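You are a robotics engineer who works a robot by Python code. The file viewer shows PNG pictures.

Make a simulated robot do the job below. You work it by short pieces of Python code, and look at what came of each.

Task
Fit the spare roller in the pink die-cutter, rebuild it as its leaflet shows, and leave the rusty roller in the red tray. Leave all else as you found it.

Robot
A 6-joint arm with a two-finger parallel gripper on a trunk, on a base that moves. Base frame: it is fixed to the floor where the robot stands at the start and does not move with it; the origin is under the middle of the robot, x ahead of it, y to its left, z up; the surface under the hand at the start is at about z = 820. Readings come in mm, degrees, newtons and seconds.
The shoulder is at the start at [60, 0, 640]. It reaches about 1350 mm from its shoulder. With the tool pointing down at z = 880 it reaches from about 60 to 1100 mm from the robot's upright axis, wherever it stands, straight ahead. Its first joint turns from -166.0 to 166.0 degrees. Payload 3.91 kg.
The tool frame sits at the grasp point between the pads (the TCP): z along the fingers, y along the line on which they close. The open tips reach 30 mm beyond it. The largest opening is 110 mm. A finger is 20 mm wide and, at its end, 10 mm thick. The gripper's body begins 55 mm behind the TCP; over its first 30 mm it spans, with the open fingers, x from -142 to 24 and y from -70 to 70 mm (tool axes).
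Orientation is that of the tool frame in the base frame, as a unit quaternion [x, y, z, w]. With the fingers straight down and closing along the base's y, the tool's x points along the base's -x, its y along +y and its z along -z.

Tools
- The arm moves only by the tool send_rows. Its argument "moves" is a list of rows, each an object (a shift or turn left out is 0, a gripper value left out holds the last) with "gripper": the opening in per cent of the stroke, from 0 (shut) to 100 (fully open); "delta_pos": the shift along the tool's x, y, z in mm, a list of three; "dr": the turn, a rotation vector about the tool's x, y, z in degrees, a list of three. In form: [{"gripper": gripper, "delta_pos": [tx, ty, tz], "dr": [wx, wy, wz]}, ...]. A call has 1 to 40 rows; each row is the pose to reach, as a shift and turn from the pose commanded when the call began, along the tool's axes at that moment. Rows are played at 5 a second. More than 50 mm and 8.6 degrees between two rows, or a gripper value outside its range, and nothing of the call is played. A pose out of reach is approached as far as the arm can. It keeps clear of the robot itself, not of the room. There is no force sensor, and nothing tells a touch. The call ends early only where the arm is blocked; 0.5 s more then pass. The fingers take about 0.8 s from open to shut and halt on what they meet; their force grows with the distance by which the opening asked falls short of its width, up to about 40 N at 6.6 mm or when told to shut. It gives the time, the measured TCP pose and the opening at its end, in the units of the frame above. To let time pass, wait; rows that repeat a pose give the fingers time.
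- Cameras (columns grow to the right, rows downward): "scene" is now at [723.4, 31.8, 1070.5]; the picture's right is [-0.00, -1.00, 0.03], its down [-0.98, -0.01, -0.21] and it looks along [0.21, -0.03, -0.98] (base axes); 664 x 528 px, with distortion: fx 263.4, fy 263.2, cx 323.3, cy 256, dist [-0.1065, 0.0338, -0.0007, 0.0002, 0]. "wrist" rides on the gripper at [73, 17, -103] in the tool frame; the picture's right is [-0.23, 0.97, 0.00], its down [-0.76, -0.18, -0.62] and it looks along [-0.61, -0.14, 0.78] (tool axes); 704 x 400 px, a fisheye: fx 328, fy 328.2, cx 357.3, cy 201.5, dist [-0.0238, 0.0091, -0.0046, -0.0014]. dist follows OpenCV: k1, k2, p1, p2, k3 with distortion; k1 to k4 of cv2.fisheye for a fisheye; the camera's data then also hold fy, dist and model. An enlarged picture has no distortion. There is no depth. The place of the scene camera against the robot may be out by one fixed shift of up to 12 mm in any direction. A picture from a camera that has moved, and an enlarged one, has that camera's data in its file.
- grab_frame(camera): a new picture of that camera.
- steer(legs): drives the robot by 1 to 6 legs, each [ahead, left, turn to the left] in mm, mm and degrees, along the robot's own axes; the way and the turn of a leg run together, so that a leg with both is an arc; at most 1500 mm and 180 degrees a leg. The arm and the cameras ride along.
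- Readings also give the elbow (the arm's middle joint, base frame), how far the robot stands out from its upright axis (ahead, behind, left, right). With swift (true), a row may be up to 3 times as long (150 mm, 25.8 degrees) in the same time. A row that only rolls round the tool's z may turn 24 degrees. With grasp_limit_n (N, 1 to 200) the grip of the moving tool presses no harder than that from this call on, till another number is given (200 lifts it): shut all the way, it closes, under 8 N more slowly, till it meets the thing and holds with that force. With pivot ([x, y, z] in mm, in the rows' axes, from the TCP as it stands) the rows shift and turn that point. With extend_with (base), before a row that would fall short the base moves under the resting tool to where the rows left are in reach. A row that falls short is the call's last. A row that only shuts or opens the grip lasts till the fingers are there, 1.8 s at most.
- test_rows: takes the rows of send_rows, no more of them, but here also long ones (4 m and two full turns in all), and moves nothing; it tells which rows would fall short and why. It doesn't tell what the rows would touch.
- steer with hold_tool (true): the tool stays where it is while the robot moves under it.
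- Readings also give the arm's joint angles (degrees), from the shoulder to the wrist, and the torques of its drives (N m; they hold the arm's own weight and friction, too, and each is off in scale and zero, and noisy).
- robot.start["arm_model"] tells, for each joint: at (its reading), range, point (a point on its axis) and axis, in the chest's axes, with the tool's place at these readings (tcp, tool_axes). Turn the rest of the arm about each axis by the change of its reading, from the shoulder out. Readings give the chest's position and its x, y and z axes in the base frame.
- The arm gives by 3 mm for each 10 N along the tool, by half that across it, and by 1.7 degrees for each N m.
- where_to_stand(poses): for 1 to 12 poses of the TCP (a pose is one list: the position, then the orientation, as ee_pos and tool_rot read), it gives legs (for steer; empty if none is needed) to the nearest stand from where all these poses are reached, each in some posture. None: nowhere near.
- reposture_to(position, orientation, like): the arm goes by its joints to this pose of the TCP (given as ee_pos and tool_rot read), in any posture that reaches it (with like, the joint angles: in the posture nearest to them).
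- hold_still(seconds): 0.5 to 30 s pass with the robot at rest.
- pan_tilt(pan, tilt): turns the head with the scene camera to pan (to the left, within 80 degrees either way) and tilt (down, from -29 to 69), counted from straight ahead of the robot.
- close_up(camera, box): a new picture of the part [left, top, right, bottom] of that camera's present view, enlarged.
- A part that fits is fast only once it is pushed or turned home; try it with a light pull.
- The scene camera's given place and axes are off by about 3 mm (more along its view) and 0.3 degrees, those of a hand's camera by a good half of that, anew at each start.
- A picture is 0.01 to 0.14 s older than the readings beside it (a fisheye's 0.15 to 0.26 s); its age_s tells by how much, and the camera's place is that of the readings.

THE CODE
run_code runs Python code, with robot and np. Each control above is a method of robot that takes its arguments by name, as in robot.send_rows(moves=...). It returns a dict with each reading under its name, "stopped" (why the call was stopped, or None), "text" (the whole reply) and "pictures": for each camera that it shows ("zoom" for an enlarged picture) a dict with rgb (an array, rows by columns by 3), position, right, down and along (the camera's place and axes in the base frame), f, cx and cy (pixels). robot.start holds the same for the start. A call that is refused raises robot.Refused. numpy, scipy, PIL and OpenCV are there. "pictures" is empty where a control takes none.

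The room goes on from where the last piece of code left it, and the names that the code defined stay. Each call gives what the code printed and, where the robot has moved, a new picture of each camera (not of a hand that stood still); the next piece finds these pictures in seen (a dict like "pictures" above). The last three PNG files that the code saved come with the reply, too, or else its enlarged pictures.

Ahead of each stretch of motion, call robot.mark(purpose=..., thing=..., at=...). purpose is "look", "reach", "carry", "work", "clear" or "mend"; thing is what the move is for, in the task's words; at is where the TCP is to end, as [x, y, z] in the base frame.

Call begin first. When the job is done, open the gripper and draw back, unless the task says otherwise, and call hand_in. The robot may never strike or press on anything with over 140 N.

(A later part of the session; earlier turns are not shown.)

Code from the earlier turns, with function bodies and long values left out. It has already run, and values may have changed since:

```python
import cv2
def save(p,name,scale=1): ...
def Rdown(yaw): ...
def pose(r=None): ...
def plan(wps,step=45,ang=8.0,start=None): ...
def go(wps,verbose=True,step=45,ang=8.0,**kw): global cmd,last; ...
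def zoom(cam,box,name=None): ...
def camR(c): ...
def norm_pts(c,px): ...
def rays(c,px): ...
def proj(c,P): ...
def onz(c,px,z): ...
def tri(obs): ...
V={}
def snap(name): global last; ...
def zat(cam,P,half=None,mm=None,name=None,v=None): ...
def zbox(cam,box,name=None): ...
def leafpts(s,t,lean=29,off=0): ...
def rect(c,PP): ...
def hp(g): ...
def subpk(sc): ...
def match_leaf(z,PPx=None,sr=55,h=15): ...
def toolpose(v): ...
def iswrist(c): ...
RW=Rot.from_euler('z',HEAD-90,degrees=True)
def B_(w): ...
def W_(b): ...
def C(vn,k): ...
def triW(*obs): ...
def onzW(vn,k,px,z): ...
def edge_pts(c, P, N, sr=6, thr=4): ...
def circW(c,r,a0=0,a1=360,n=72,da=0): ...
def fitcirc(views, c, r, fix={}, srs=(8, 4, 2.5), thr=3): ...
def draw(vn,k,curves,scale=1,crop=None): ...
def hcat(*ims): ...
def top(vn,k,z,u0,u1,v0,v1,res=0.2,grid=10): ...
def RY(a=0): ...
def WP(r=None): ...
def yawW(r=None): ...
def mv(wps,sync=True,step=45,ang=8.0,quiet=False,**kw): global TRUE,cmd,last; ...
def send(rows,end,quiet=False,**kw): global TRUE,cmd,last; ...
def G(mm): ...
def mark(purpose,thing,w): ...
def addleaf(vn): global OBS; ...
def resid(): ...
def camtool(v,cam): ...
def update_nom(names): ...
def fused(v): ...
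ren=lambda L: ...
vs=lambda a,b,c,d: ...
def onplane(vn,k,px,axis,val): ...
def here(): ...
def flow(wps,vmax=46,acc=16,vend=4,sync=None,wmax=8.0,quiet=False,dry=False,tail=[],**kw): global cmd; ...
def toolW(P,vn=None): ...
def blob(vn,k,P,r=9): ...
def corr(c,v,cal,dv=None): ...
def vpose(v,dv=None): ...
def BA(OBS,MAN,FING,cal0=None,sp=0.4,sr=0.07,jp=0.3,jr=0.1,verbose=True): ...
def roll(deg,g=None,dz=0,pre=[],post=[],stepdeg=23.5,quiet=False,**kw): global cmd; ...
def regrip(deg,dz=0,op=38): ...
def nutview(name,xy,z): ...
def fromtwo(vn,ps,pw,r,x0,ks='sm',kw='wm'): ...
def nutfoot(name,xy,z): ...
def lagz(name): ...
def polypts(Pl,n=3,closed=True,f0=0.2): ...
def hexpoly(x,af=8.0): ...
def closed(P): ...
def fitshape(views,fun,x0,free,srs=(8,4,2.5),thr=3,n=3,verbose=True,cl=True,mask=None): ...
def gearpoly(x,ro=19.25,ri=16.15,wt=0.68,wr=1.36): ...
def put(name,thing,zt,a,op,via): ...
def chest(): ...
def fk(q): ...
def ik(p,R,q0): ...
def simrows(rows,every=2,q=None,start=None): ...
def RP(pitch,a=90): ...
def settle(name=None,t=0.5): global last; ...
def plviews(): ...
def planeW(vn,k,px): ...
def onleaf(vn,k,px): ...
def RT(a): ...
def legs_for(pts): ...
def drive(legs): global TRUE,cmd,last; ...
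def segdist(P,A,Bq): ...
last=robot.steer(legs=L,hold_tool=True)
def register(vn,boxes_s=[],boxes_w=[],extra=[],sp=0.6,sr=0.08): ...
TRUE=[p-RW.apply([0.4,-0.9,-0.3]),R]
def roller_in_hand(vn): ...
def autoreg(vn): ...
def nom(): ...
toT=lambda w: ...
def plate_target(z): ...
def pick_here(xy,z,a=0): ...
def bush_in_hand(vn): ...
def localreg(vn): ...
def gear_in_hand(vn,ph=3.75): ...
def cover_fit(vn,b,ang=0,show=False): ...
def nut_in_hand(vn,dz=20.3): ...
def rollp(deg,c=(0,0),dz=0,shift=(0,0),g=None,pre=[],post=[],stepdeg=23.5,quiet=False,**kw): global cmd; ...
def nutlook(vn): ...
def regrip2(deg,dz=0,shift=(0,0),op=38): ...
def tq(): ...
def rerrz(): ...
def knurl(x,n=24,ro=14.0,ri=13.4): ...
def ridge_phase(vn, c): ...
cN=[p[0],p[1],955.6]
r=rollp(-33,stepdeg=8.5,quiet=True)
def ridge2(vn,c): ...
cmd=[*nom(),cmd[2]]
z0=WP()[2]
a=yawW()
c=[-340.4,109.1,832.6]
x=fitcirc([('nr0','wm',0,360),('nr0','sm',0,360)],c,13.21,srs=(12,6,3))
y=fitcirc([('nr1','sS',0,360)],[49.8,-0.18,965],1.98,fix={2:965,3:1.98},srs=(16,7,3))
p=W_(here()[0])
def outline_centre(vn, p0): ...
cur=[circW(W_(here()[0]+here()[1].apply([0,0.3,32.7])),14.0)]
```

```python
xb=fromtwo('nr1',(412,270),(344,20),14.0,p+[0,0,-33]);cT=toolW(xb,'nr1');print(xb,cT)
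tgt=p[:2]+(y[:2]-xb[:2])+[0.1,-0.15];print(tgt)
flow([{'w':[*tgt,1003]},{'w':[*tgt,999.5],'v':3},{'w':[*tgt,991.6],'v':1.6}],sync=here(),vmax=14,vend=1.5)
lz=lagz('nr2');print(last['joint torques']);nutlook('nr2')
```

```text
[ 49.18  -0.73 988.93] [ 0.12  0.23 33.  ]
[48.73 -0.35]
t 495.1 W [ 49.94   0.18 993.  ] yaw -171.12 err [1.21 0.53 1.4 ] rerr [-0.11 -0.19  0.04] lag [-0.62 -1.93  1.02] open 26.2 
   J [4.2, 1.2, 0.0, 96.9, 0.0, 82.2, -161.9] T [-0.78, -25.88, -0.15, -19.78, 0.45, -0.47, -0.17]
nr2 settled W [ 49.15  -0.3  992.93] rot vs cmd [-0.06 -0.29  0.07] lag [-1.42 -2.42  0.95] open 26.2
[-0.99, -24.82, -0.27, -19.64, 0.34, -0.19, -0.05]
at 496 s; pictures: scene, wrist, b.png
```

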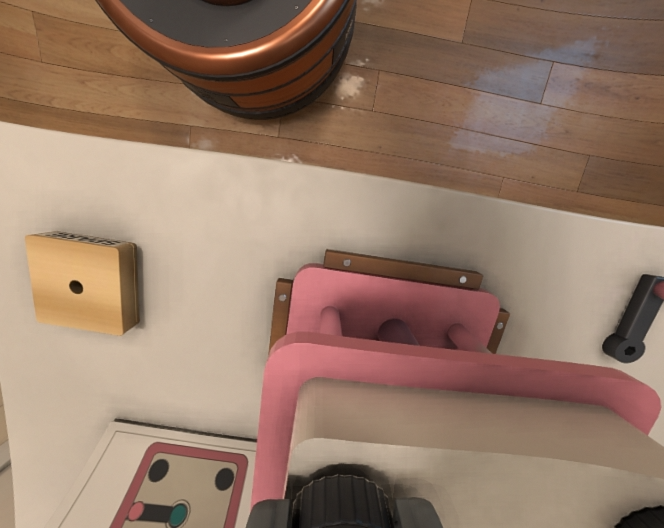

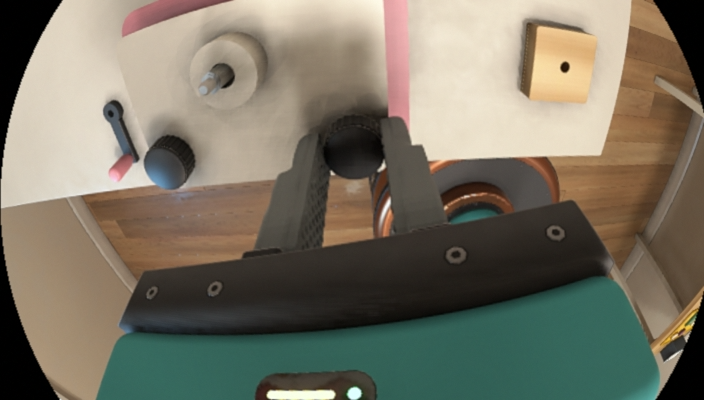

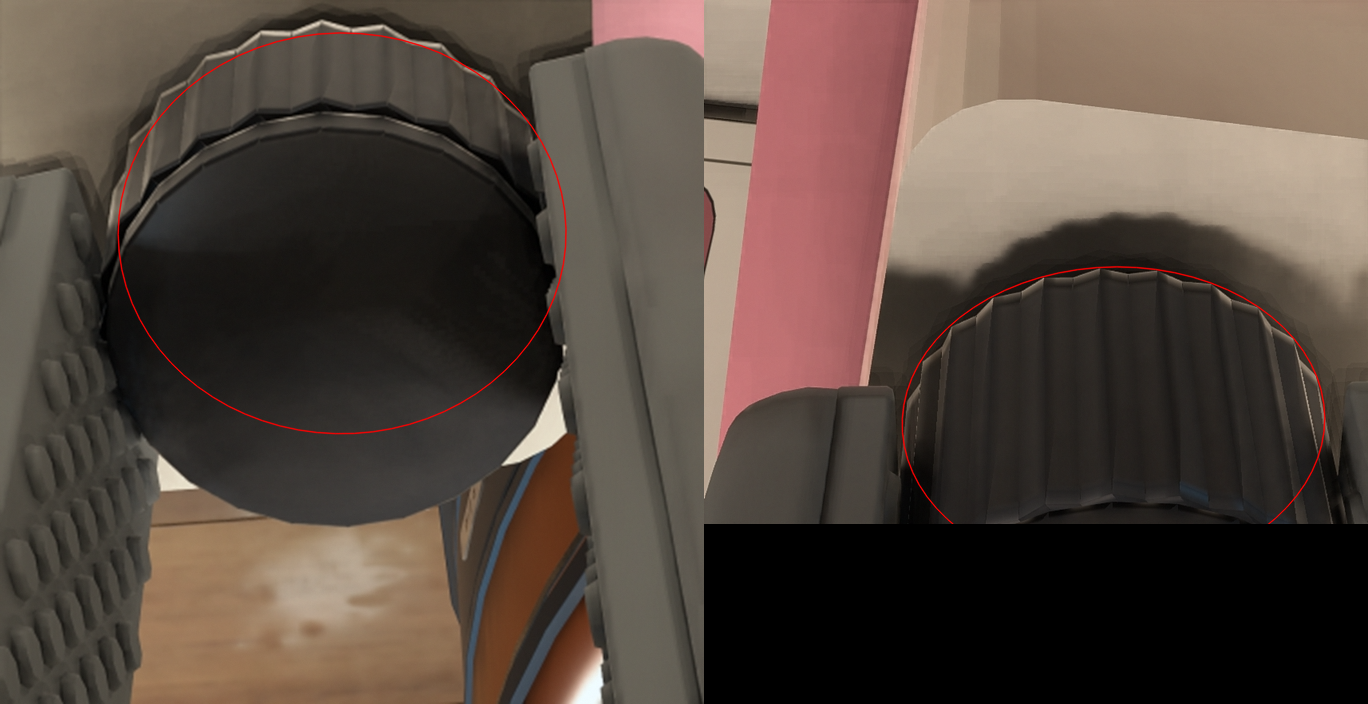

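```python
mark('work','second thumb nut',[49.8,-0.2,988.3])
rollp(-326,c=(0.12,0.23),dz=-0.9,shift=(0.1,-0.1))
lz=lagz('nr3');print(last['joint torques']);nutlook('nr3')
```

```text
t 499.2 W [ 48.82  -1.07 991.5 ] yaw -137.16 err [-0.13 -0.53  0.8 ] rerr [ 0.6  -0.16 -0.  ] lag [-1.96 -3.    0.43] open 26.2 
   J [4.1, 1.0, 0.0, 97.3, -0.2, 81.5, 164.2] T [1.1, -24.42, -0.04, -19.29, -0.27, 0.21, -0.11]
nr3 settled W [ 49.12  -0.92 992.2 ] rot vs cmd [ 0.52 -0.07 -0.15] lag [-1.66 -2.85  1.13] open 26.2
[0.84, -24.54, -0.13, -19.21, -0.47, 0.2, -0.02]
at 500 s; pictures: scene, wrist, b.png
```

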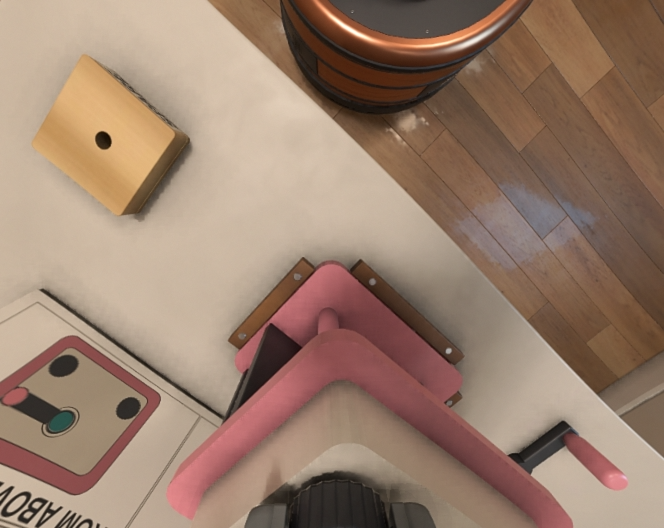

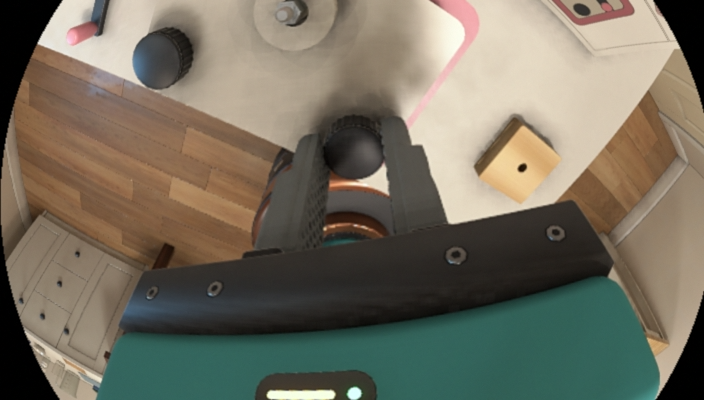

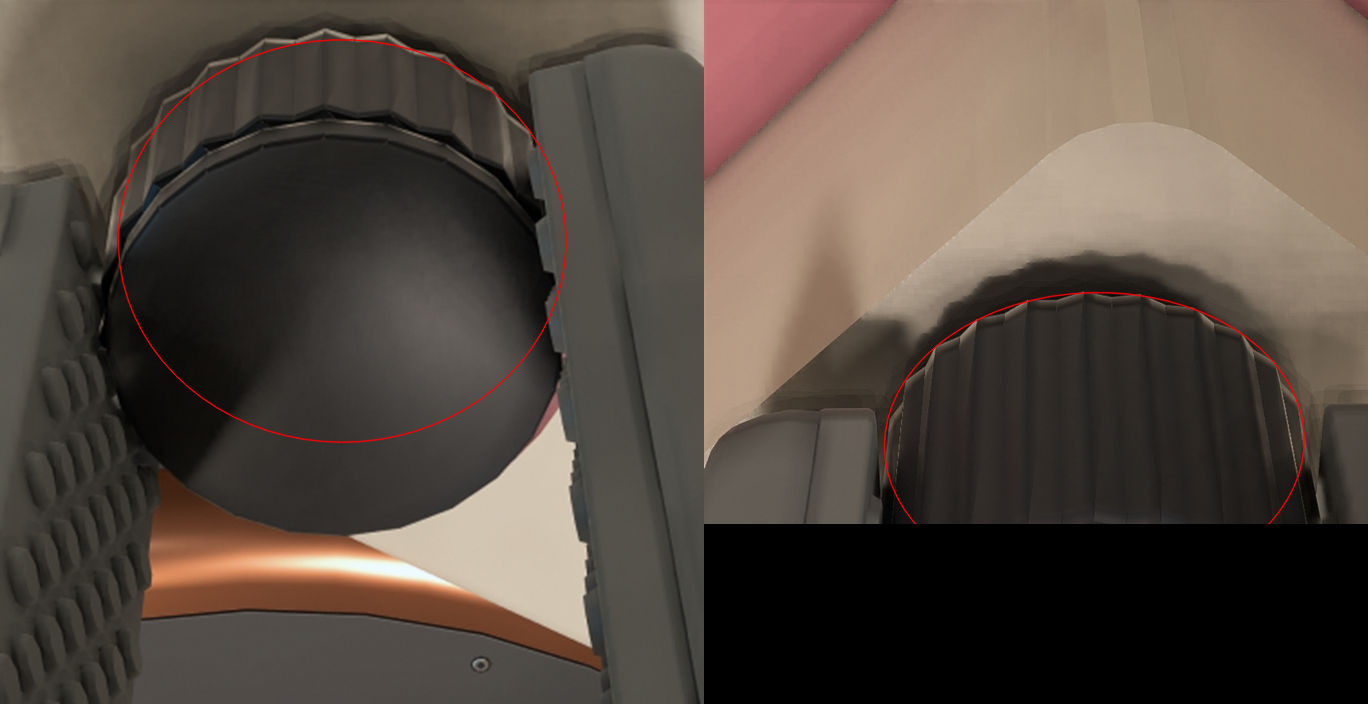

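```python
ok=True
for i in range(3):
    regrip2(326,dz=1.2 if i==0 else 0,shift=(0.2,0) if i==0 else (0,0))
    print('regripped',last['opening'],WP())
    r=rollp(-326,dz=-0.9)
    if r['stopped'] or abs(r['joint torques'][6])>0.3: ok=False;break
if ok:
    regrip2(326,dz=0.2);print('regripped',last['opening'],WP())
    r=rollp(-200,dz=-0.55,quiet=True);print('J7 torque',tq(),'rerr',round(rerrz(),2),WP(),r['opening'],r['stopped'])
    r=rollp(-65,dz=-0.15,stepdeg=11,quiet=True);print('J7 torque',tq(),'rerr',round(rerrz(),2),WP(),r['opening'],r['stopped'])
lz=lagz('nr4');print(last['joint torques']);nutlook('nr4')
p=W_(here()[0]);cN=[p[0],p[1],955.6];print(ridge2('nr4',cN),yawW())
```

```text
regripped 25.4 [ 49.15  -1.22 991.1 ]
t 507.4 W [ 49.28  -1.84 990.9 ] yaw -136.82 err [ 0.13 -1.3  -0.1 ] rerr [0.39 0.12 0.34] lag [-1.7  -3.77 -0.47] open 25.4 
   J [4.2, 1.0, 0.0, 97.4, 0.0, 81.5, 163.7] T [0.94, -26.4, 0.0, -20.69, -0.21, 0.32, -0.21]
regripped 26.3 [ 49.39  -1.43 990.8 ]
t 515.0 W [ 49.06  -0.69 988.9 ] yaw -136.93 err [-0.09 -0.15 -1.2 ] rerr [0.49 0.19 0.23] lag [-1.92 -2.62 -1.57] open 26.3 
   J [4.2, 0.9, 0.0, 97.5, 0.1, 81.3, 163.7] T [-0.41, -27.25, -0.36, -20.03, 0.35, 0.69, -0.16]
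regripped 26.8 [ 49.15  -1.22 988.8 ]
t 522.6 W [ 49.54  -1.1  989.4 ] yaw -137.05 err [ 0.39 -0.56  0.2 ] rerr [0.3  0.05 0.11] lag [-1.44 -3.04 -0.17] open 26.8 
   J [4.3, 0.9, 0.0, 97.6, 0.1, 81.3, 163.7] T [-0.63, -27.25, -0.02, -20.37, 0.11, 0.39, -0.18]
regripped 26.4 [ 49.11  -0.77 989.6 ]
J7 torque 0.36 rerr 1.07 [ 49.03  -0.83 989.1 ] 26.4 None
J7 torque 0.5 rerr 1.09 [ 49.92  -0.76 989.  ] 26.0 None
nr4 settled W [ 50.31  -0.77 988.65] rot vs cmd [0.49 0.14 1.02] lag [-0.67 -2.71 -0.43] open 26.0
[0.31, -26.18, -0.29, -21.01, 0.07, -0.34, 0.4]
(2.7, array([ 48.59,  -1.05, 955.6 ])) -75.15922078864273
at 531 s; pictures: scene, wrist, b.png
```

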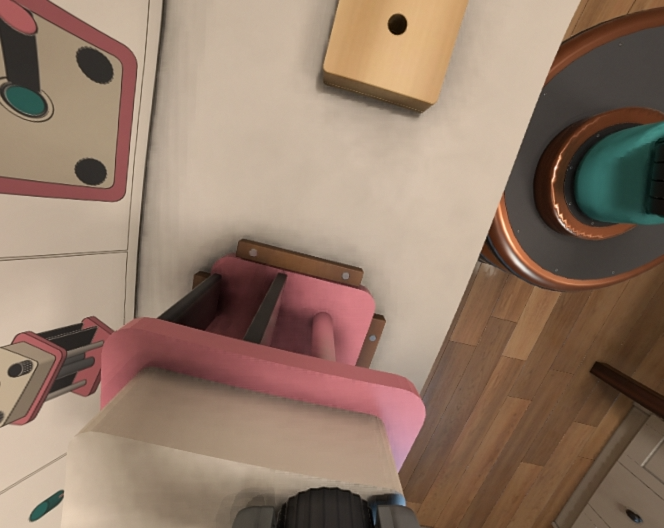

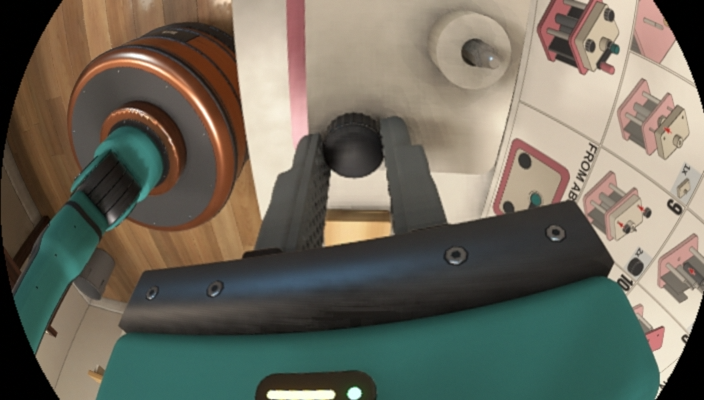

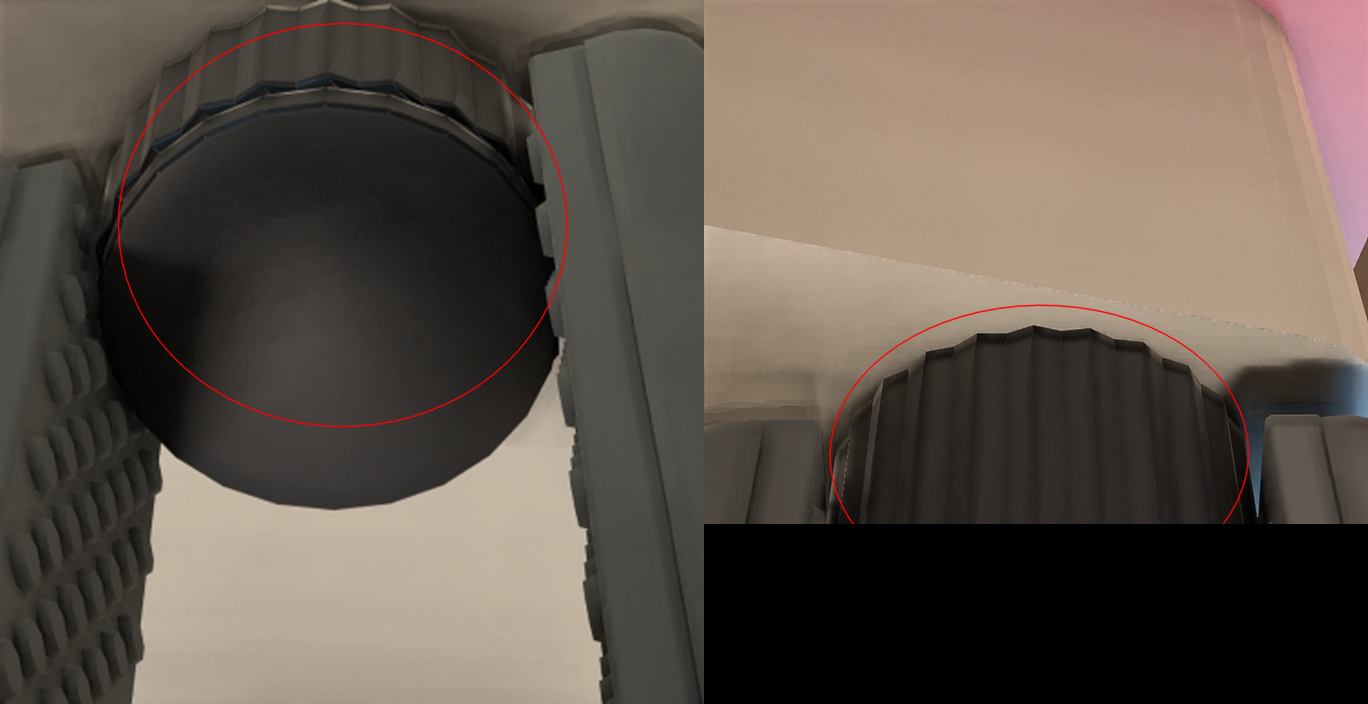

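```python
r=rollp(-37,stepdeg=8.5,quiet=True);print('J7 torque',tq(),'rerr',round(rerrz(),2),WP(),r['opening'],r['stopped'])
lz=lagz('nr5');print(last['joint torques']);nutlook('nr5')
for k in('nr4','nr5'): print(k,ridge2(k,[49,-0.8,955.6]),V[k]['open'])
```

```text
J7 torque 0.47 rerr 1.34 [ 49.68   0.03 988.2 ] 25.4 None
nr5 settled W [ 49.54  -0.86 988.27] rot vs cmd [ 0.48 -0.06  1.14] lag [-1.44 -2.81 -0.81] open 25.4
[1.42, -25.59, -0.11, -21.0, -0.6, -0.49, 0.49]
nr4 (2.7, array([ 48.59,  -1.05, 955.6 ])) 26.0
nr5 (1.9, array([ 49.08,  -0.02, 955.6 ])) 25.4
at 534 s; pictures: scene, wrist, b.png
```

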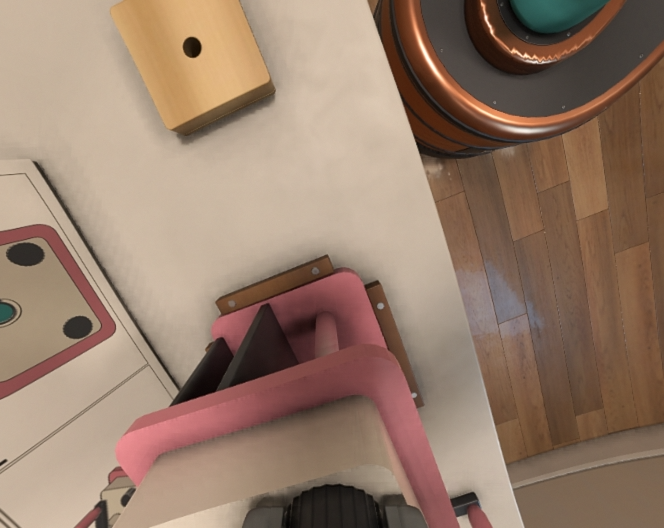

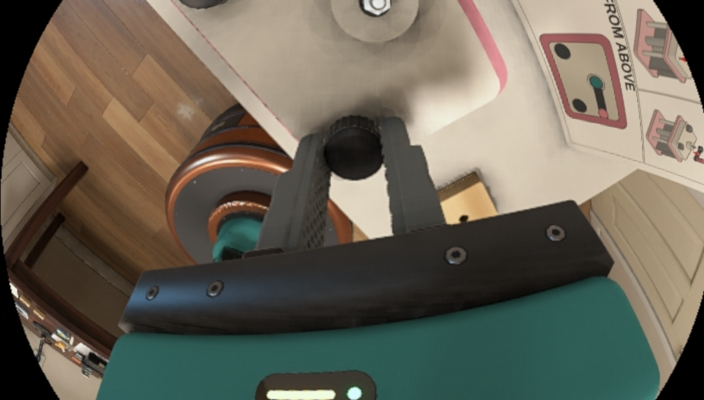

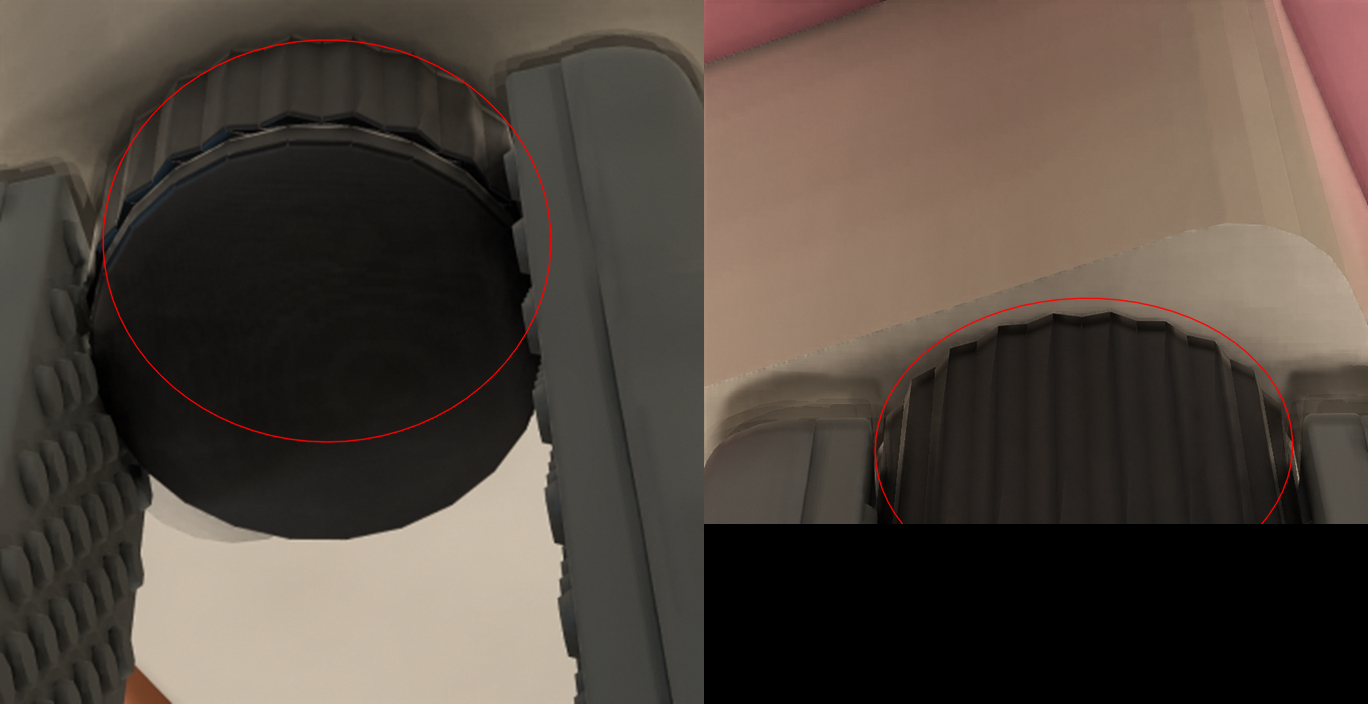

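```python
cmd=[*nom(),cmd[2]];p=W_(cmd[0]);z0=WP()[2]
mv([{'w':p+[0,0,2.0],'n':2}],sync=False,quiet=True);print('pull: rose',WP()[2]-z0,'lag',WP()[2]-TRUE[0][2],last['joint torques'])
mark('clear','second thumb nut',[50,0,1020])
mv([{'g':G(38)}],sync=False,quiet=True)
mark('reach','crank',[-210.5,-28.5,851.5])
p=W_(cmd[0]);a=yawW()
flow([{'w':[p[0],p[1],1010],'a':a+5},{'w':[10,-6,1032],'a':-80},{'w':[-110,-18,1028],'a':-40,'g':G(34)},{'w':[-202,-27,955],'a':-6,'g':G(32)},{'w':[-210.5,-28.5,880],'a':0}],vend=3)
settle('ck0',0.8)
zat('wrist',B_([-210.5,-14,826]),half=70,name='wm');zat('scene',B_([-210.5,-1,828]),half=60,name='sm')
save(hcat(draw('ck0','wm',[]),draw('ck0','sm',[])),'b.png',1)
```

```text
pull: rose 0.09999999999990905 lag -2.7745313606197897 [0.93, -29.23, -0.06, -22.35, -0.07, 0.14, 0.28]
t 539.3 W [-211.43  -29.21  880.6 ] yaw 0.29 err [-0.93 -0.71  0.6 ] rerr [-0.08 -0.14  0.29] lag [-1.93 -2.51  0.3 ] open 33.2 
   J [-15.2, 15.2, 0.0, 91.4, -0.1, 73.4, 46.1] T [-0.09, -41.48, -0.23, -20.8, -0.1, -0.13, -0.08]
ck0 settled W [-211.32  -29.41  880.12] rot vs cmd [-0.09 -0.17  0.21] lag [-1.82 -2.71 -0.18] open 33.2
at 540 s; pictures: scene, wrist, b.png
```

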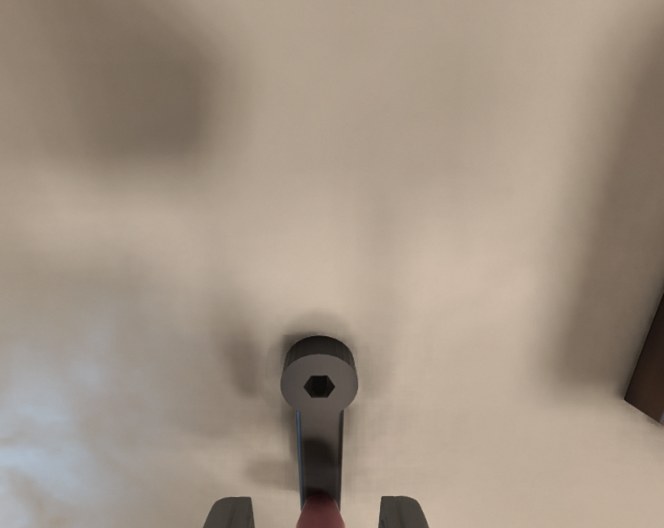

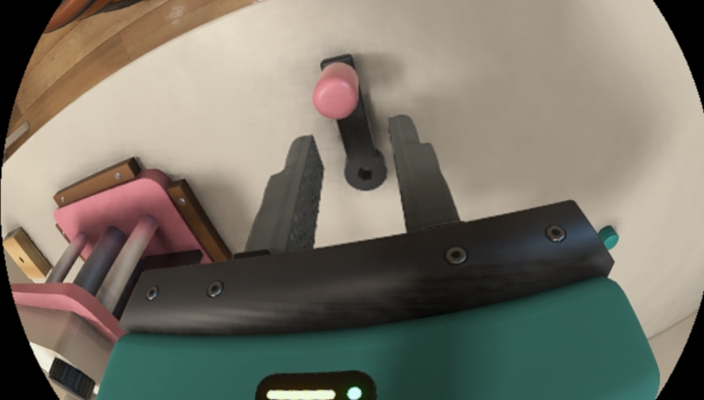

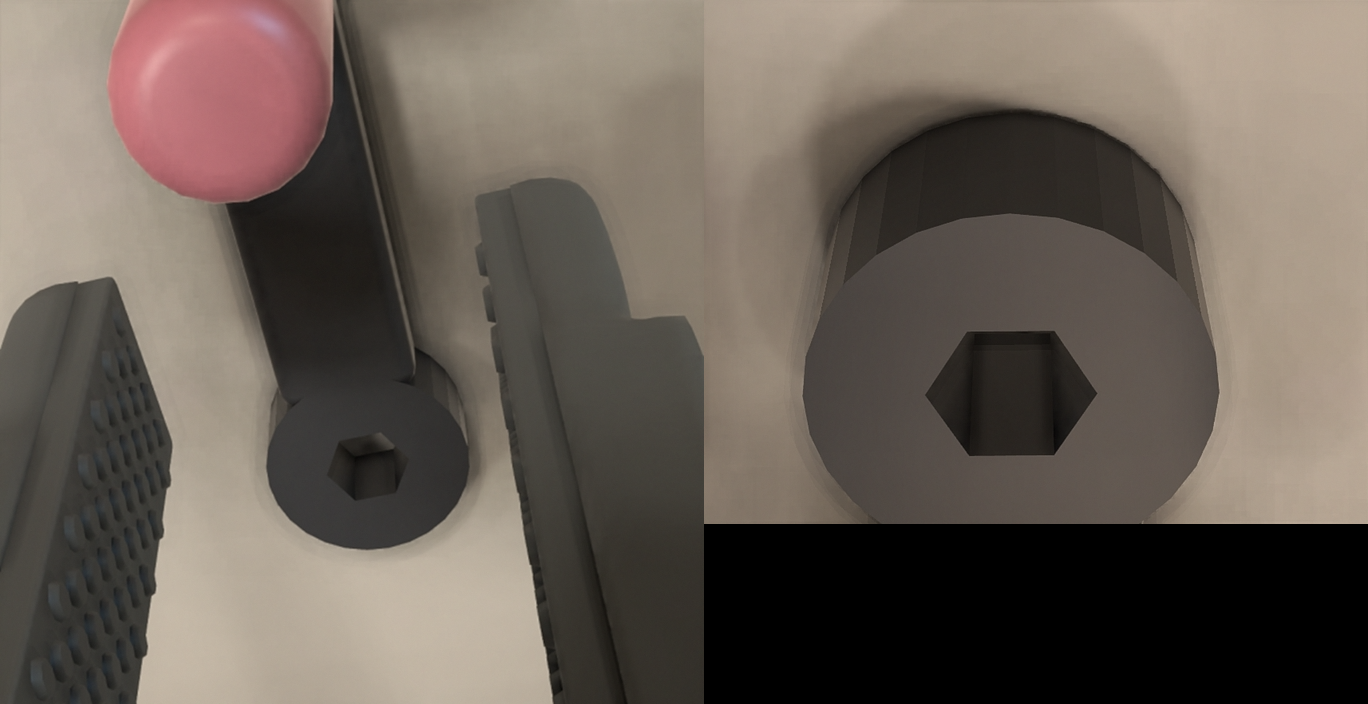

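```python
P,res=triW(('ck0','wm',(368,466)),('ck0','sm',(1011-704,391)));print(P,res)
zat('wrist',B_(P),half=28,name='wh')
xc=fitcirc([('ck0','wh',-30,210),('ck0','sm',-20,200)],P,12,srs=(12,6,3))
xh=fitshape([('ck0','sm'),('ck0','wh')],lambda y:hexpoly(y,8.5),[*xc[:3],90],[0,1,2,3],srs=(10,5,3),n=6)
save(hcat(draw('ck0','wh',[circW(xc[:3],xc[3]),closed(hexpoly(xh,8.5))]),draw('ck0','sm',[circW(xc[:3],xc[3]),closed(hexpoly(xh,8.5))])),'b.png',1)
```

```text
[-210.53   -0.05  830.8 ] [0.09, 0.09]
circle [-210.46   -0.05  831.21   11.96] med res px 0.7 n 138
shape [-210.43   -0.02  831.09   90.2 ] med px 0.33 n 66
at 540 s; pictures: b.png
```

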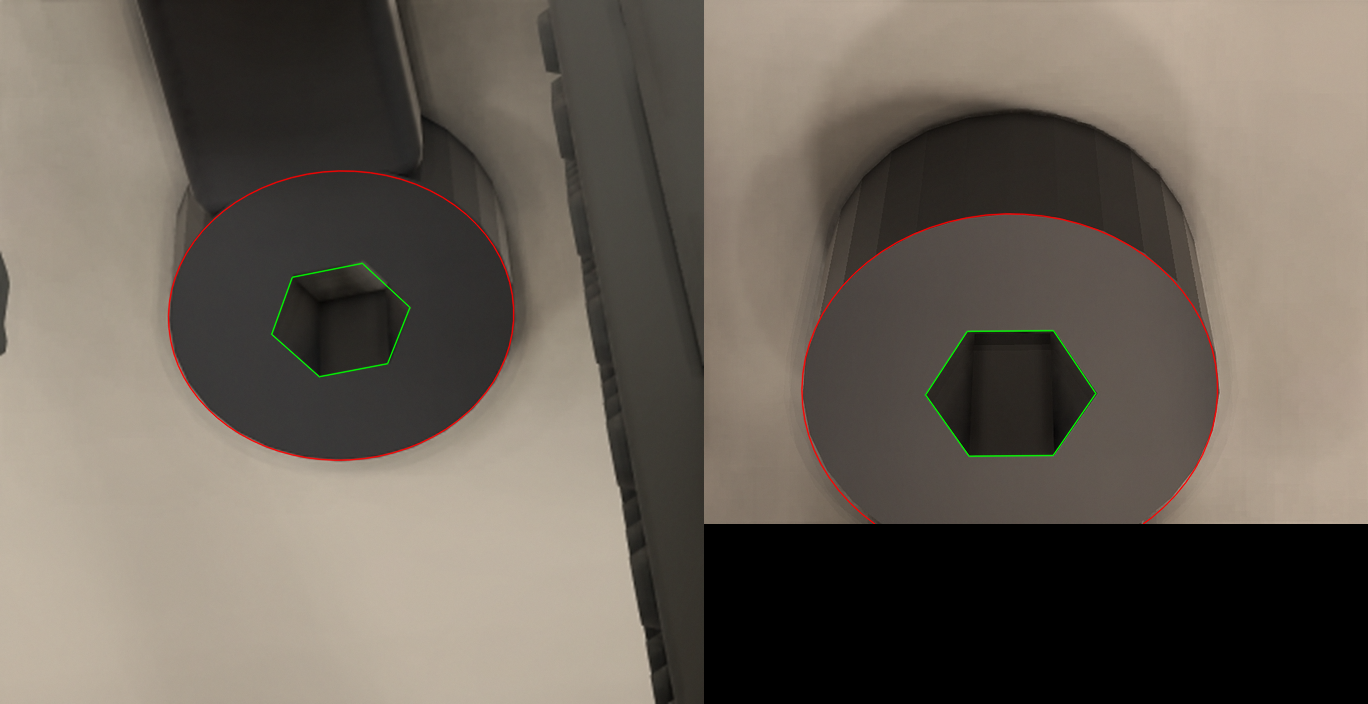

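```python
pick_here([-210.33,-27.8],851.5,0.2)
mark('carry','crank',[27.2,43.65,1005])
flow([{'w':[-210.3,-27.8,890],'a':3},{'w':[-185,-20,985],'a':25},{'w':[-90,12,1045],'a':58},{'w':[8,40,1046],'a':86},{'w':[27.2,43.65,1034],'a':90}],sync=nom(),vend=3)
settle('ck1',0.8)
def crank_in_hand(vn):
    p,R=here();c=W_(p+R.apply([-27.8,0,20.4]))
    zat('wrist',B_(c),half=34,name='wh');zat('scene',B_(c+[0,0,-8]),half=90,name='sm')
    return c
c=crank_in_hand('ck1')
cur=[circW(c,12),closed(hexpoly([*c,0],8.5)),circW([-0.6,43.6,991.9],1.6),closed(hexpoly([-0.55,43.65,983.5,0]))]
save(hcat(draw('ck1','wh',cur),draw('ck1','sm',cur)),'b.png',1)
```

```text
gripped 14.7 [-210.11  -28.89  851.4 ]
t 545.8 W [  26.81   43.9  1033.6 ] yaw 90.01 err [-0.39  0.25 -0.4 ] rerr [-0.31 -0.09  0.01] lag [-1.39 -1.55 -0.7 ] open 14.5 
   J [4.2, 5.8, 0.0, 87.4, 0.1, 87.0, -63.2] T [-0.69, -32.08, -0.04, -21.01, 0.06, -0.17, -0.1]
ck1 settled W [  25.34   43.89 1033.59] rot vs cmd [-0.39 -0.05  0.01] lag [-2.86 -1.56 -0.71] open 14.5
at 547 s; pictures: scene, wrist, b.png
```

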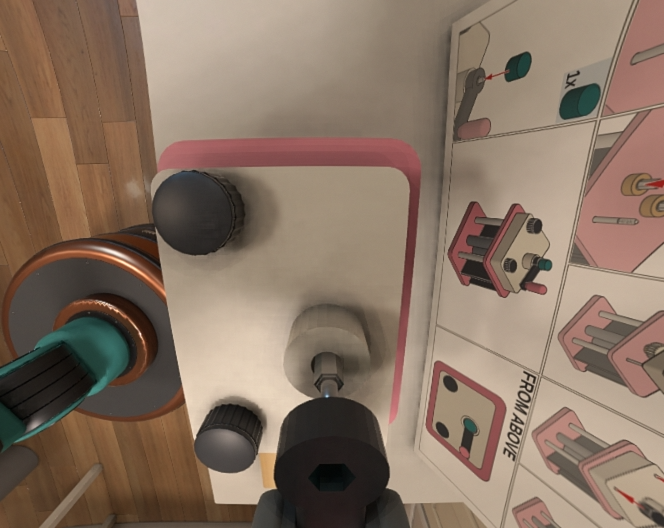

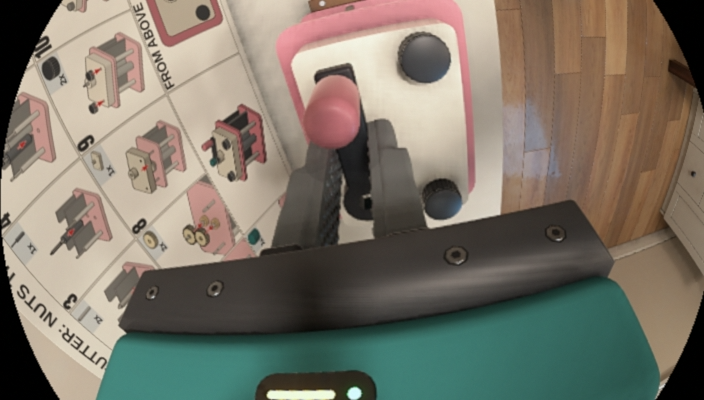

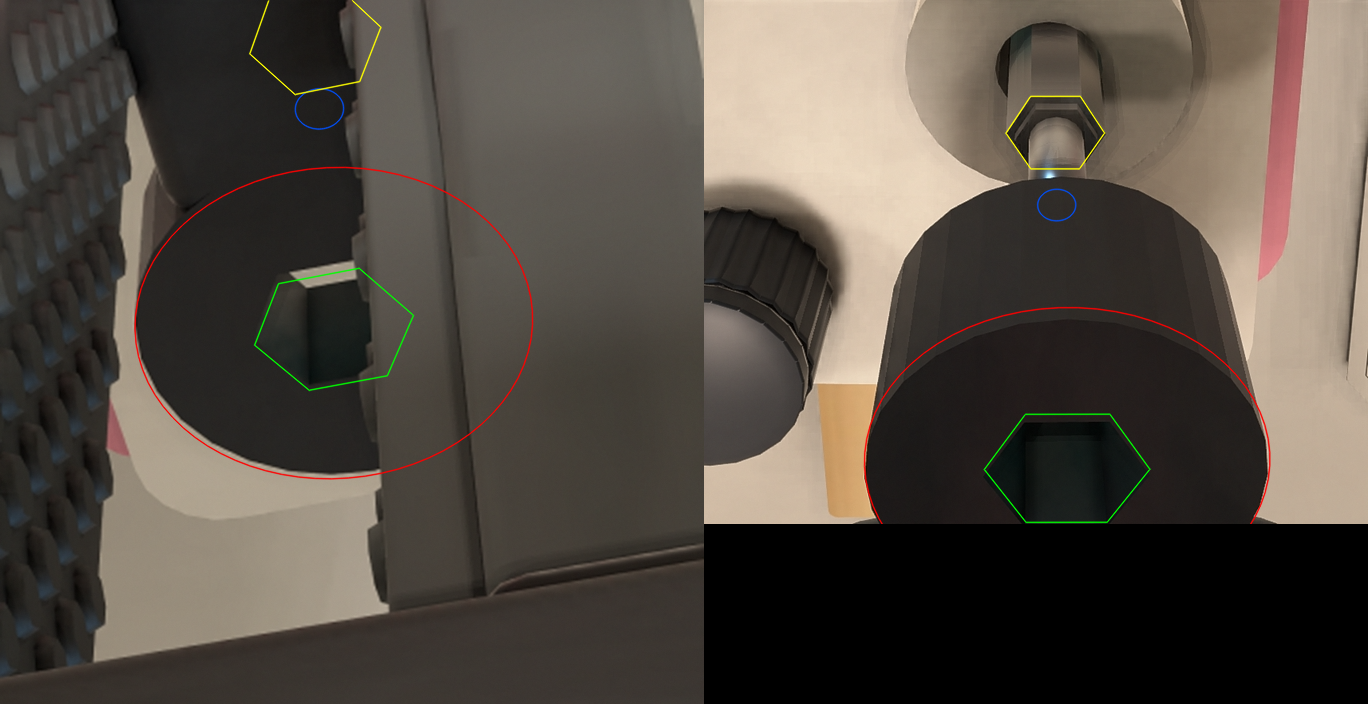

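```python
def crank_fit(vn,c0):
    p,R=here();c=W_(p+R.apply(c0))
    zat('wrist',B_(c),half=34,name='wh');zat('scene',B_(c+[0,0,3]),half=80,name='sh')
    xh=fitshape([(vn,'sh'),(vn,'wh')],lambda y:hexpoly(y,8.5),[*c,0],[0,1,2,3],srs=(12,6,3),n=8,thr=1.0,mask=lambda k,P,y:(P[:,1]>y[1]-1.5) if k=='wh' else np.ones(len(P),bool))
    print('hub top in tool',toolW(xh[:3],vn));return xh
xh=crank_fit('ck1',[-27.3,0,20.4])
zat('scene',B_([-0.55,43.65,981]),half=36,name='sS')
save(hcat(draw('ck1','wh',[circW(xh[:3],12),closed(hexpoly(xh,8.5))]),draw('ck1','sh',[circW(xh[:3],12),closed(hexpoly(xh,8.5)),circW(xh[:3]-[0,0,11],12)])),'b.png',1)
save(draw('ck1','sS',[closed(hexpoly([-0.55,43.65,983.5,0])),circW([-0.55,43.65,984.5],2.5),circW([-0.55,43.65,973.6],5.55)]),'c.png',1.3)
```

```text
shape [  -1.89   43.72 1013.13   -0.08] med px 0.6 n 79
hub top in tool [-27.24   0.03  20.44]
at 547 s; pictures: b.png, c.png
```

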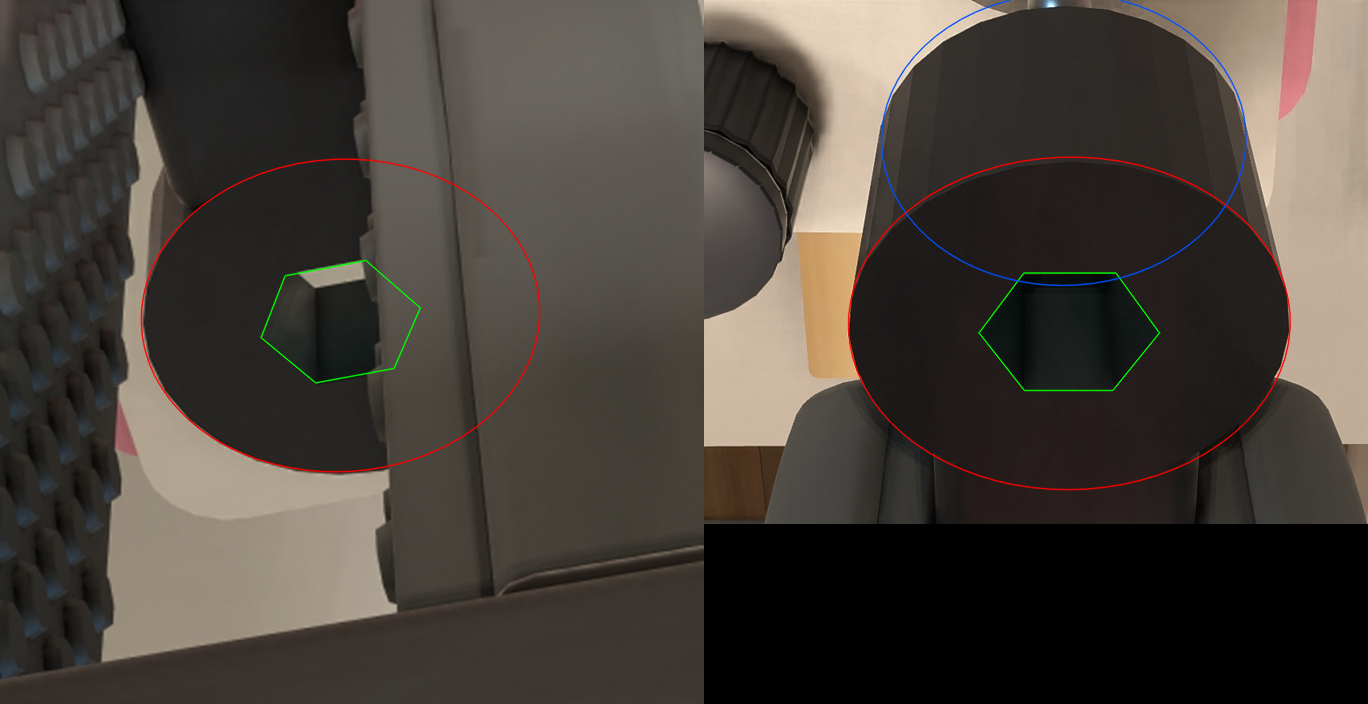

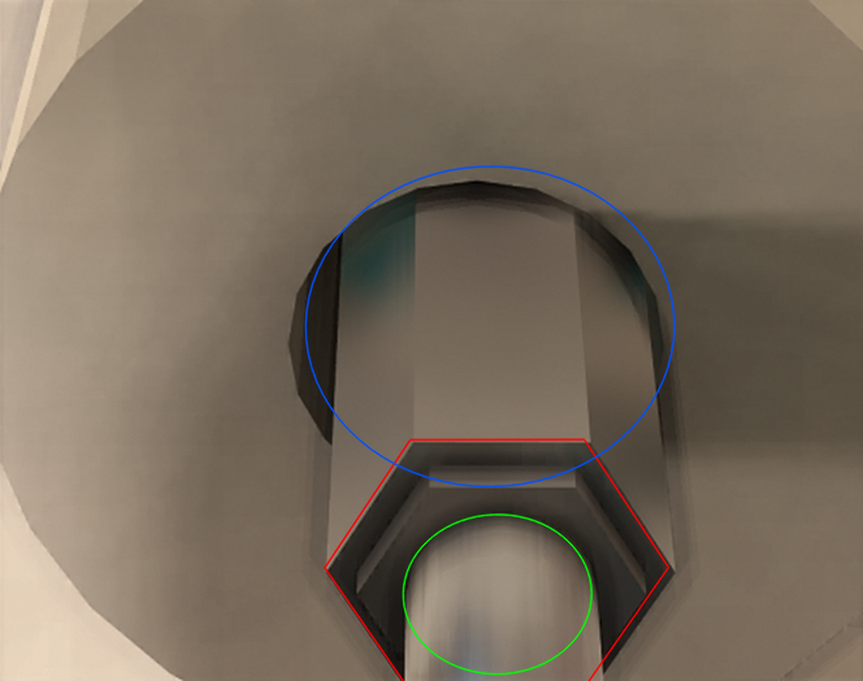

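```python
p=W_(here()[0]);tgt=p[:2]+[1.2,0.05]
flow([{'w':[*tgt,p[2]-8]},{'w':[*tgt,p[2]-17],'v':3.5}],sync=here(),vmax=8,vend=2)
settle('ck2',0.8);xh=crank_fit('ck2',[-27.15,0.03,20.44])
cur=[closed(hexpoly(xh,8.5)),circW([-0.55,43.7,991.9],1.6),circW([-0.55,43.7,973.6],15)]
zat('scene',B_([-0.55,43.65,984]),half=110,name='sS')
save(hcat(draw('ck2','wh',cur),draw('ck2','sS',cur)),'b.png',1)
```

```text
t 548.0 W [  26.83   44.85 1016.3 ] yaw 90.21 err [ 0.29  0.91 -0.29] rerr [ 0.02 -0.14  0.2 ] lag [-2.56 -0.77 -1.  ] open 14.5 
   J [4.3, 5.7, 0.0, 89.2, 0.1, 85.2, -63.2] T [-0.13, -32.89, -0.4, -20.89, 0.12, -0.15, -0.12]
ck2 settled W [  26.81   44.26 1015.8 ] rot vs cmd [ 0.05 -0.    0.02] lag [-2.58 -1.36 -1.5 ] open 14.5
shape [ -0.45  44.1  995.35  -0.23] med px 0.49 n 77
hub top in tool [-27.28   0.02  20.42]
at 549 s; pictures: scene, wrist, b.png
```

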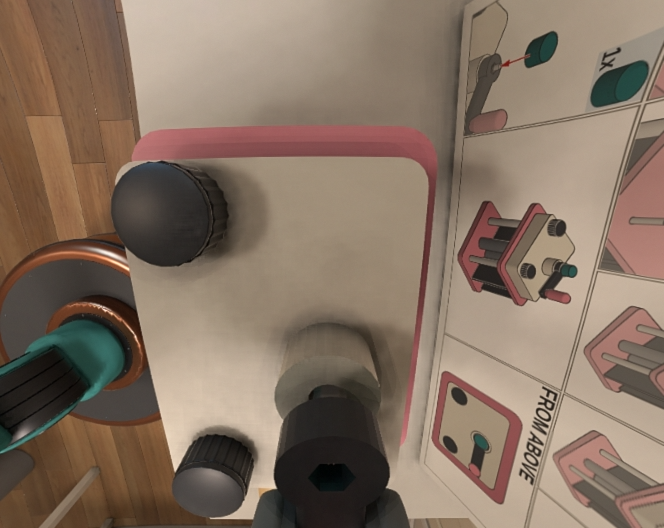

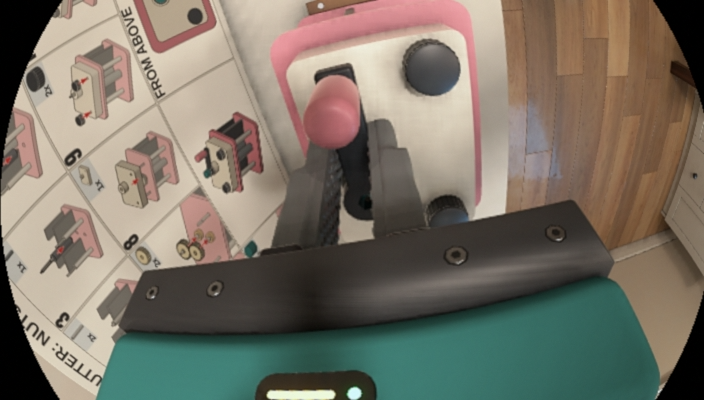

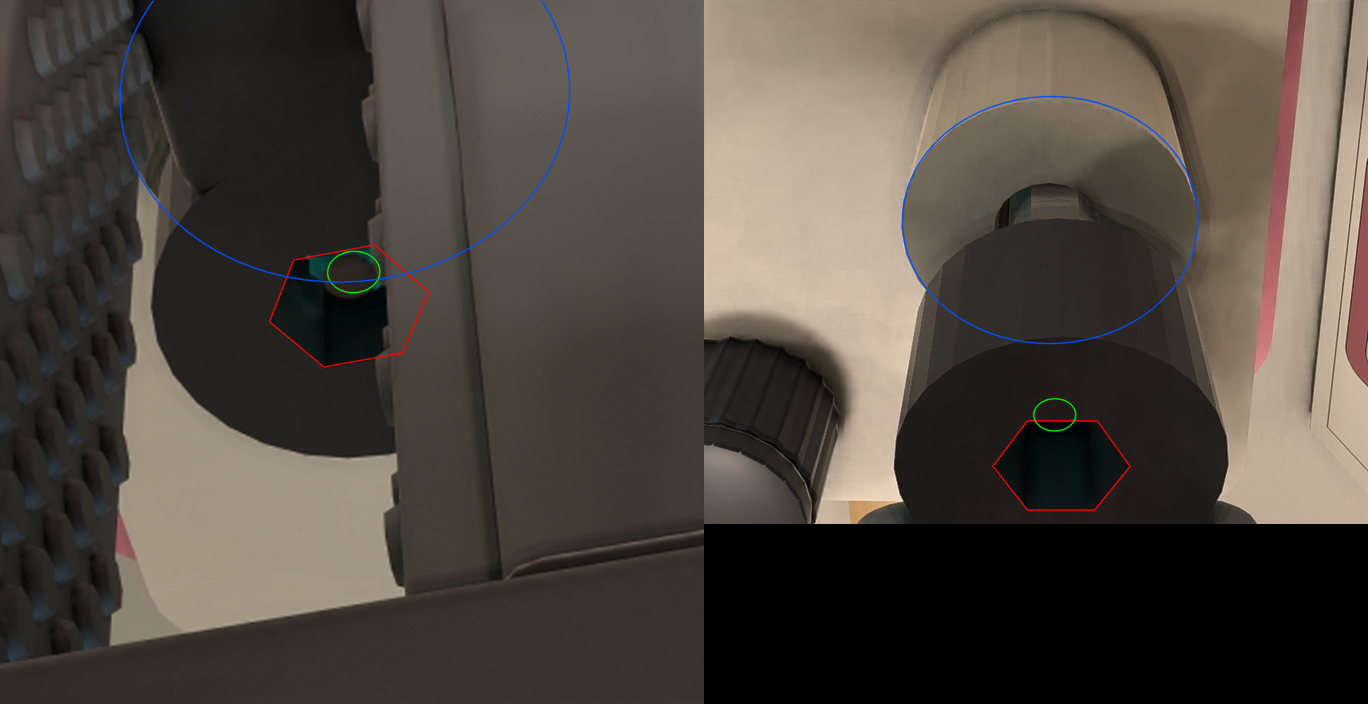

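```python
cmd=[*here(),cmd[2]];p=W_(cmd[0])
mv([{'w':p+[-0.1,-0.3,-1.0],'n':1},{'w':p+[-0.1,-0.3,-5.5],'n':3}],sync=False)
lz=lagz('ck3');k='ck3'
if lz<0.3:
    mv([{'w':p+[-0.1,-0.3,-10],'n':2},{'w':p+[-0.1,-0.3,-12.6],'n':2}],sync=False);lagz('ck4');k='ck4'
print(last['joint torques'])
xh=crank_fit(k,[-27.15,0.03,20.44])
zat('scene',B_([-0.55,43.65,980]),half=110,name='sS')
save(hcat(draw(k,'wh',[]),draw(k,'sS',[])),'b.png',1)
```

```text
t 549.9 W [  27.64   44.86 1012.3 ] yaw 90.01 err [0.93 0.9  2.  ] rerr [ 0.18  0.01 -0.01] lag [-1.65 -0.49  0.5 ] open 14.5 
   J [4.3, 5.7, 0.0, 89.7, 0.1, 84.7, -63.2] T [0.37, -32.67, -0.11, -20.73, 0.06, -0.12, -0.13]
ck3 settled W [  27.     43.77 1011.43] rot vs cmd [ 0.03  0.   -0.02] lag [-2.29 -1.58 -0.37] open 14.5
t 551.4 W [  27.99   43.68 1004.3 ] yaw 90.01 err [ 1.28 -0.28  1.1 ] rerr [ 0.18  0.01 -0.01] lag [-1.28 -1.71 -0.4 ] open 14.5 
   J [4.3, 5.7, 0.0, 90.4, 0.1, 84.0, -63.2] T [-0.22, -31.9, -0.22, -20.15, 0.18, -0.12, -0.15]
ck4 settled W [  27.37   43.57 1004.82] rot vs cmd [ 0.01  0.12 -0.01] lag [-1.91 -1.82  0.12] open 14.5
[0.01, -30.96, -0.02, -20.06, 0.03, -0.04, -0.11]
shape [ -0.16  43.43 984.63   0.23] med px 0.42 n 56
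hub top in tool [-27.51   0.02  20.23]
at 552 s; pictures: scene, wrist, b.png
```

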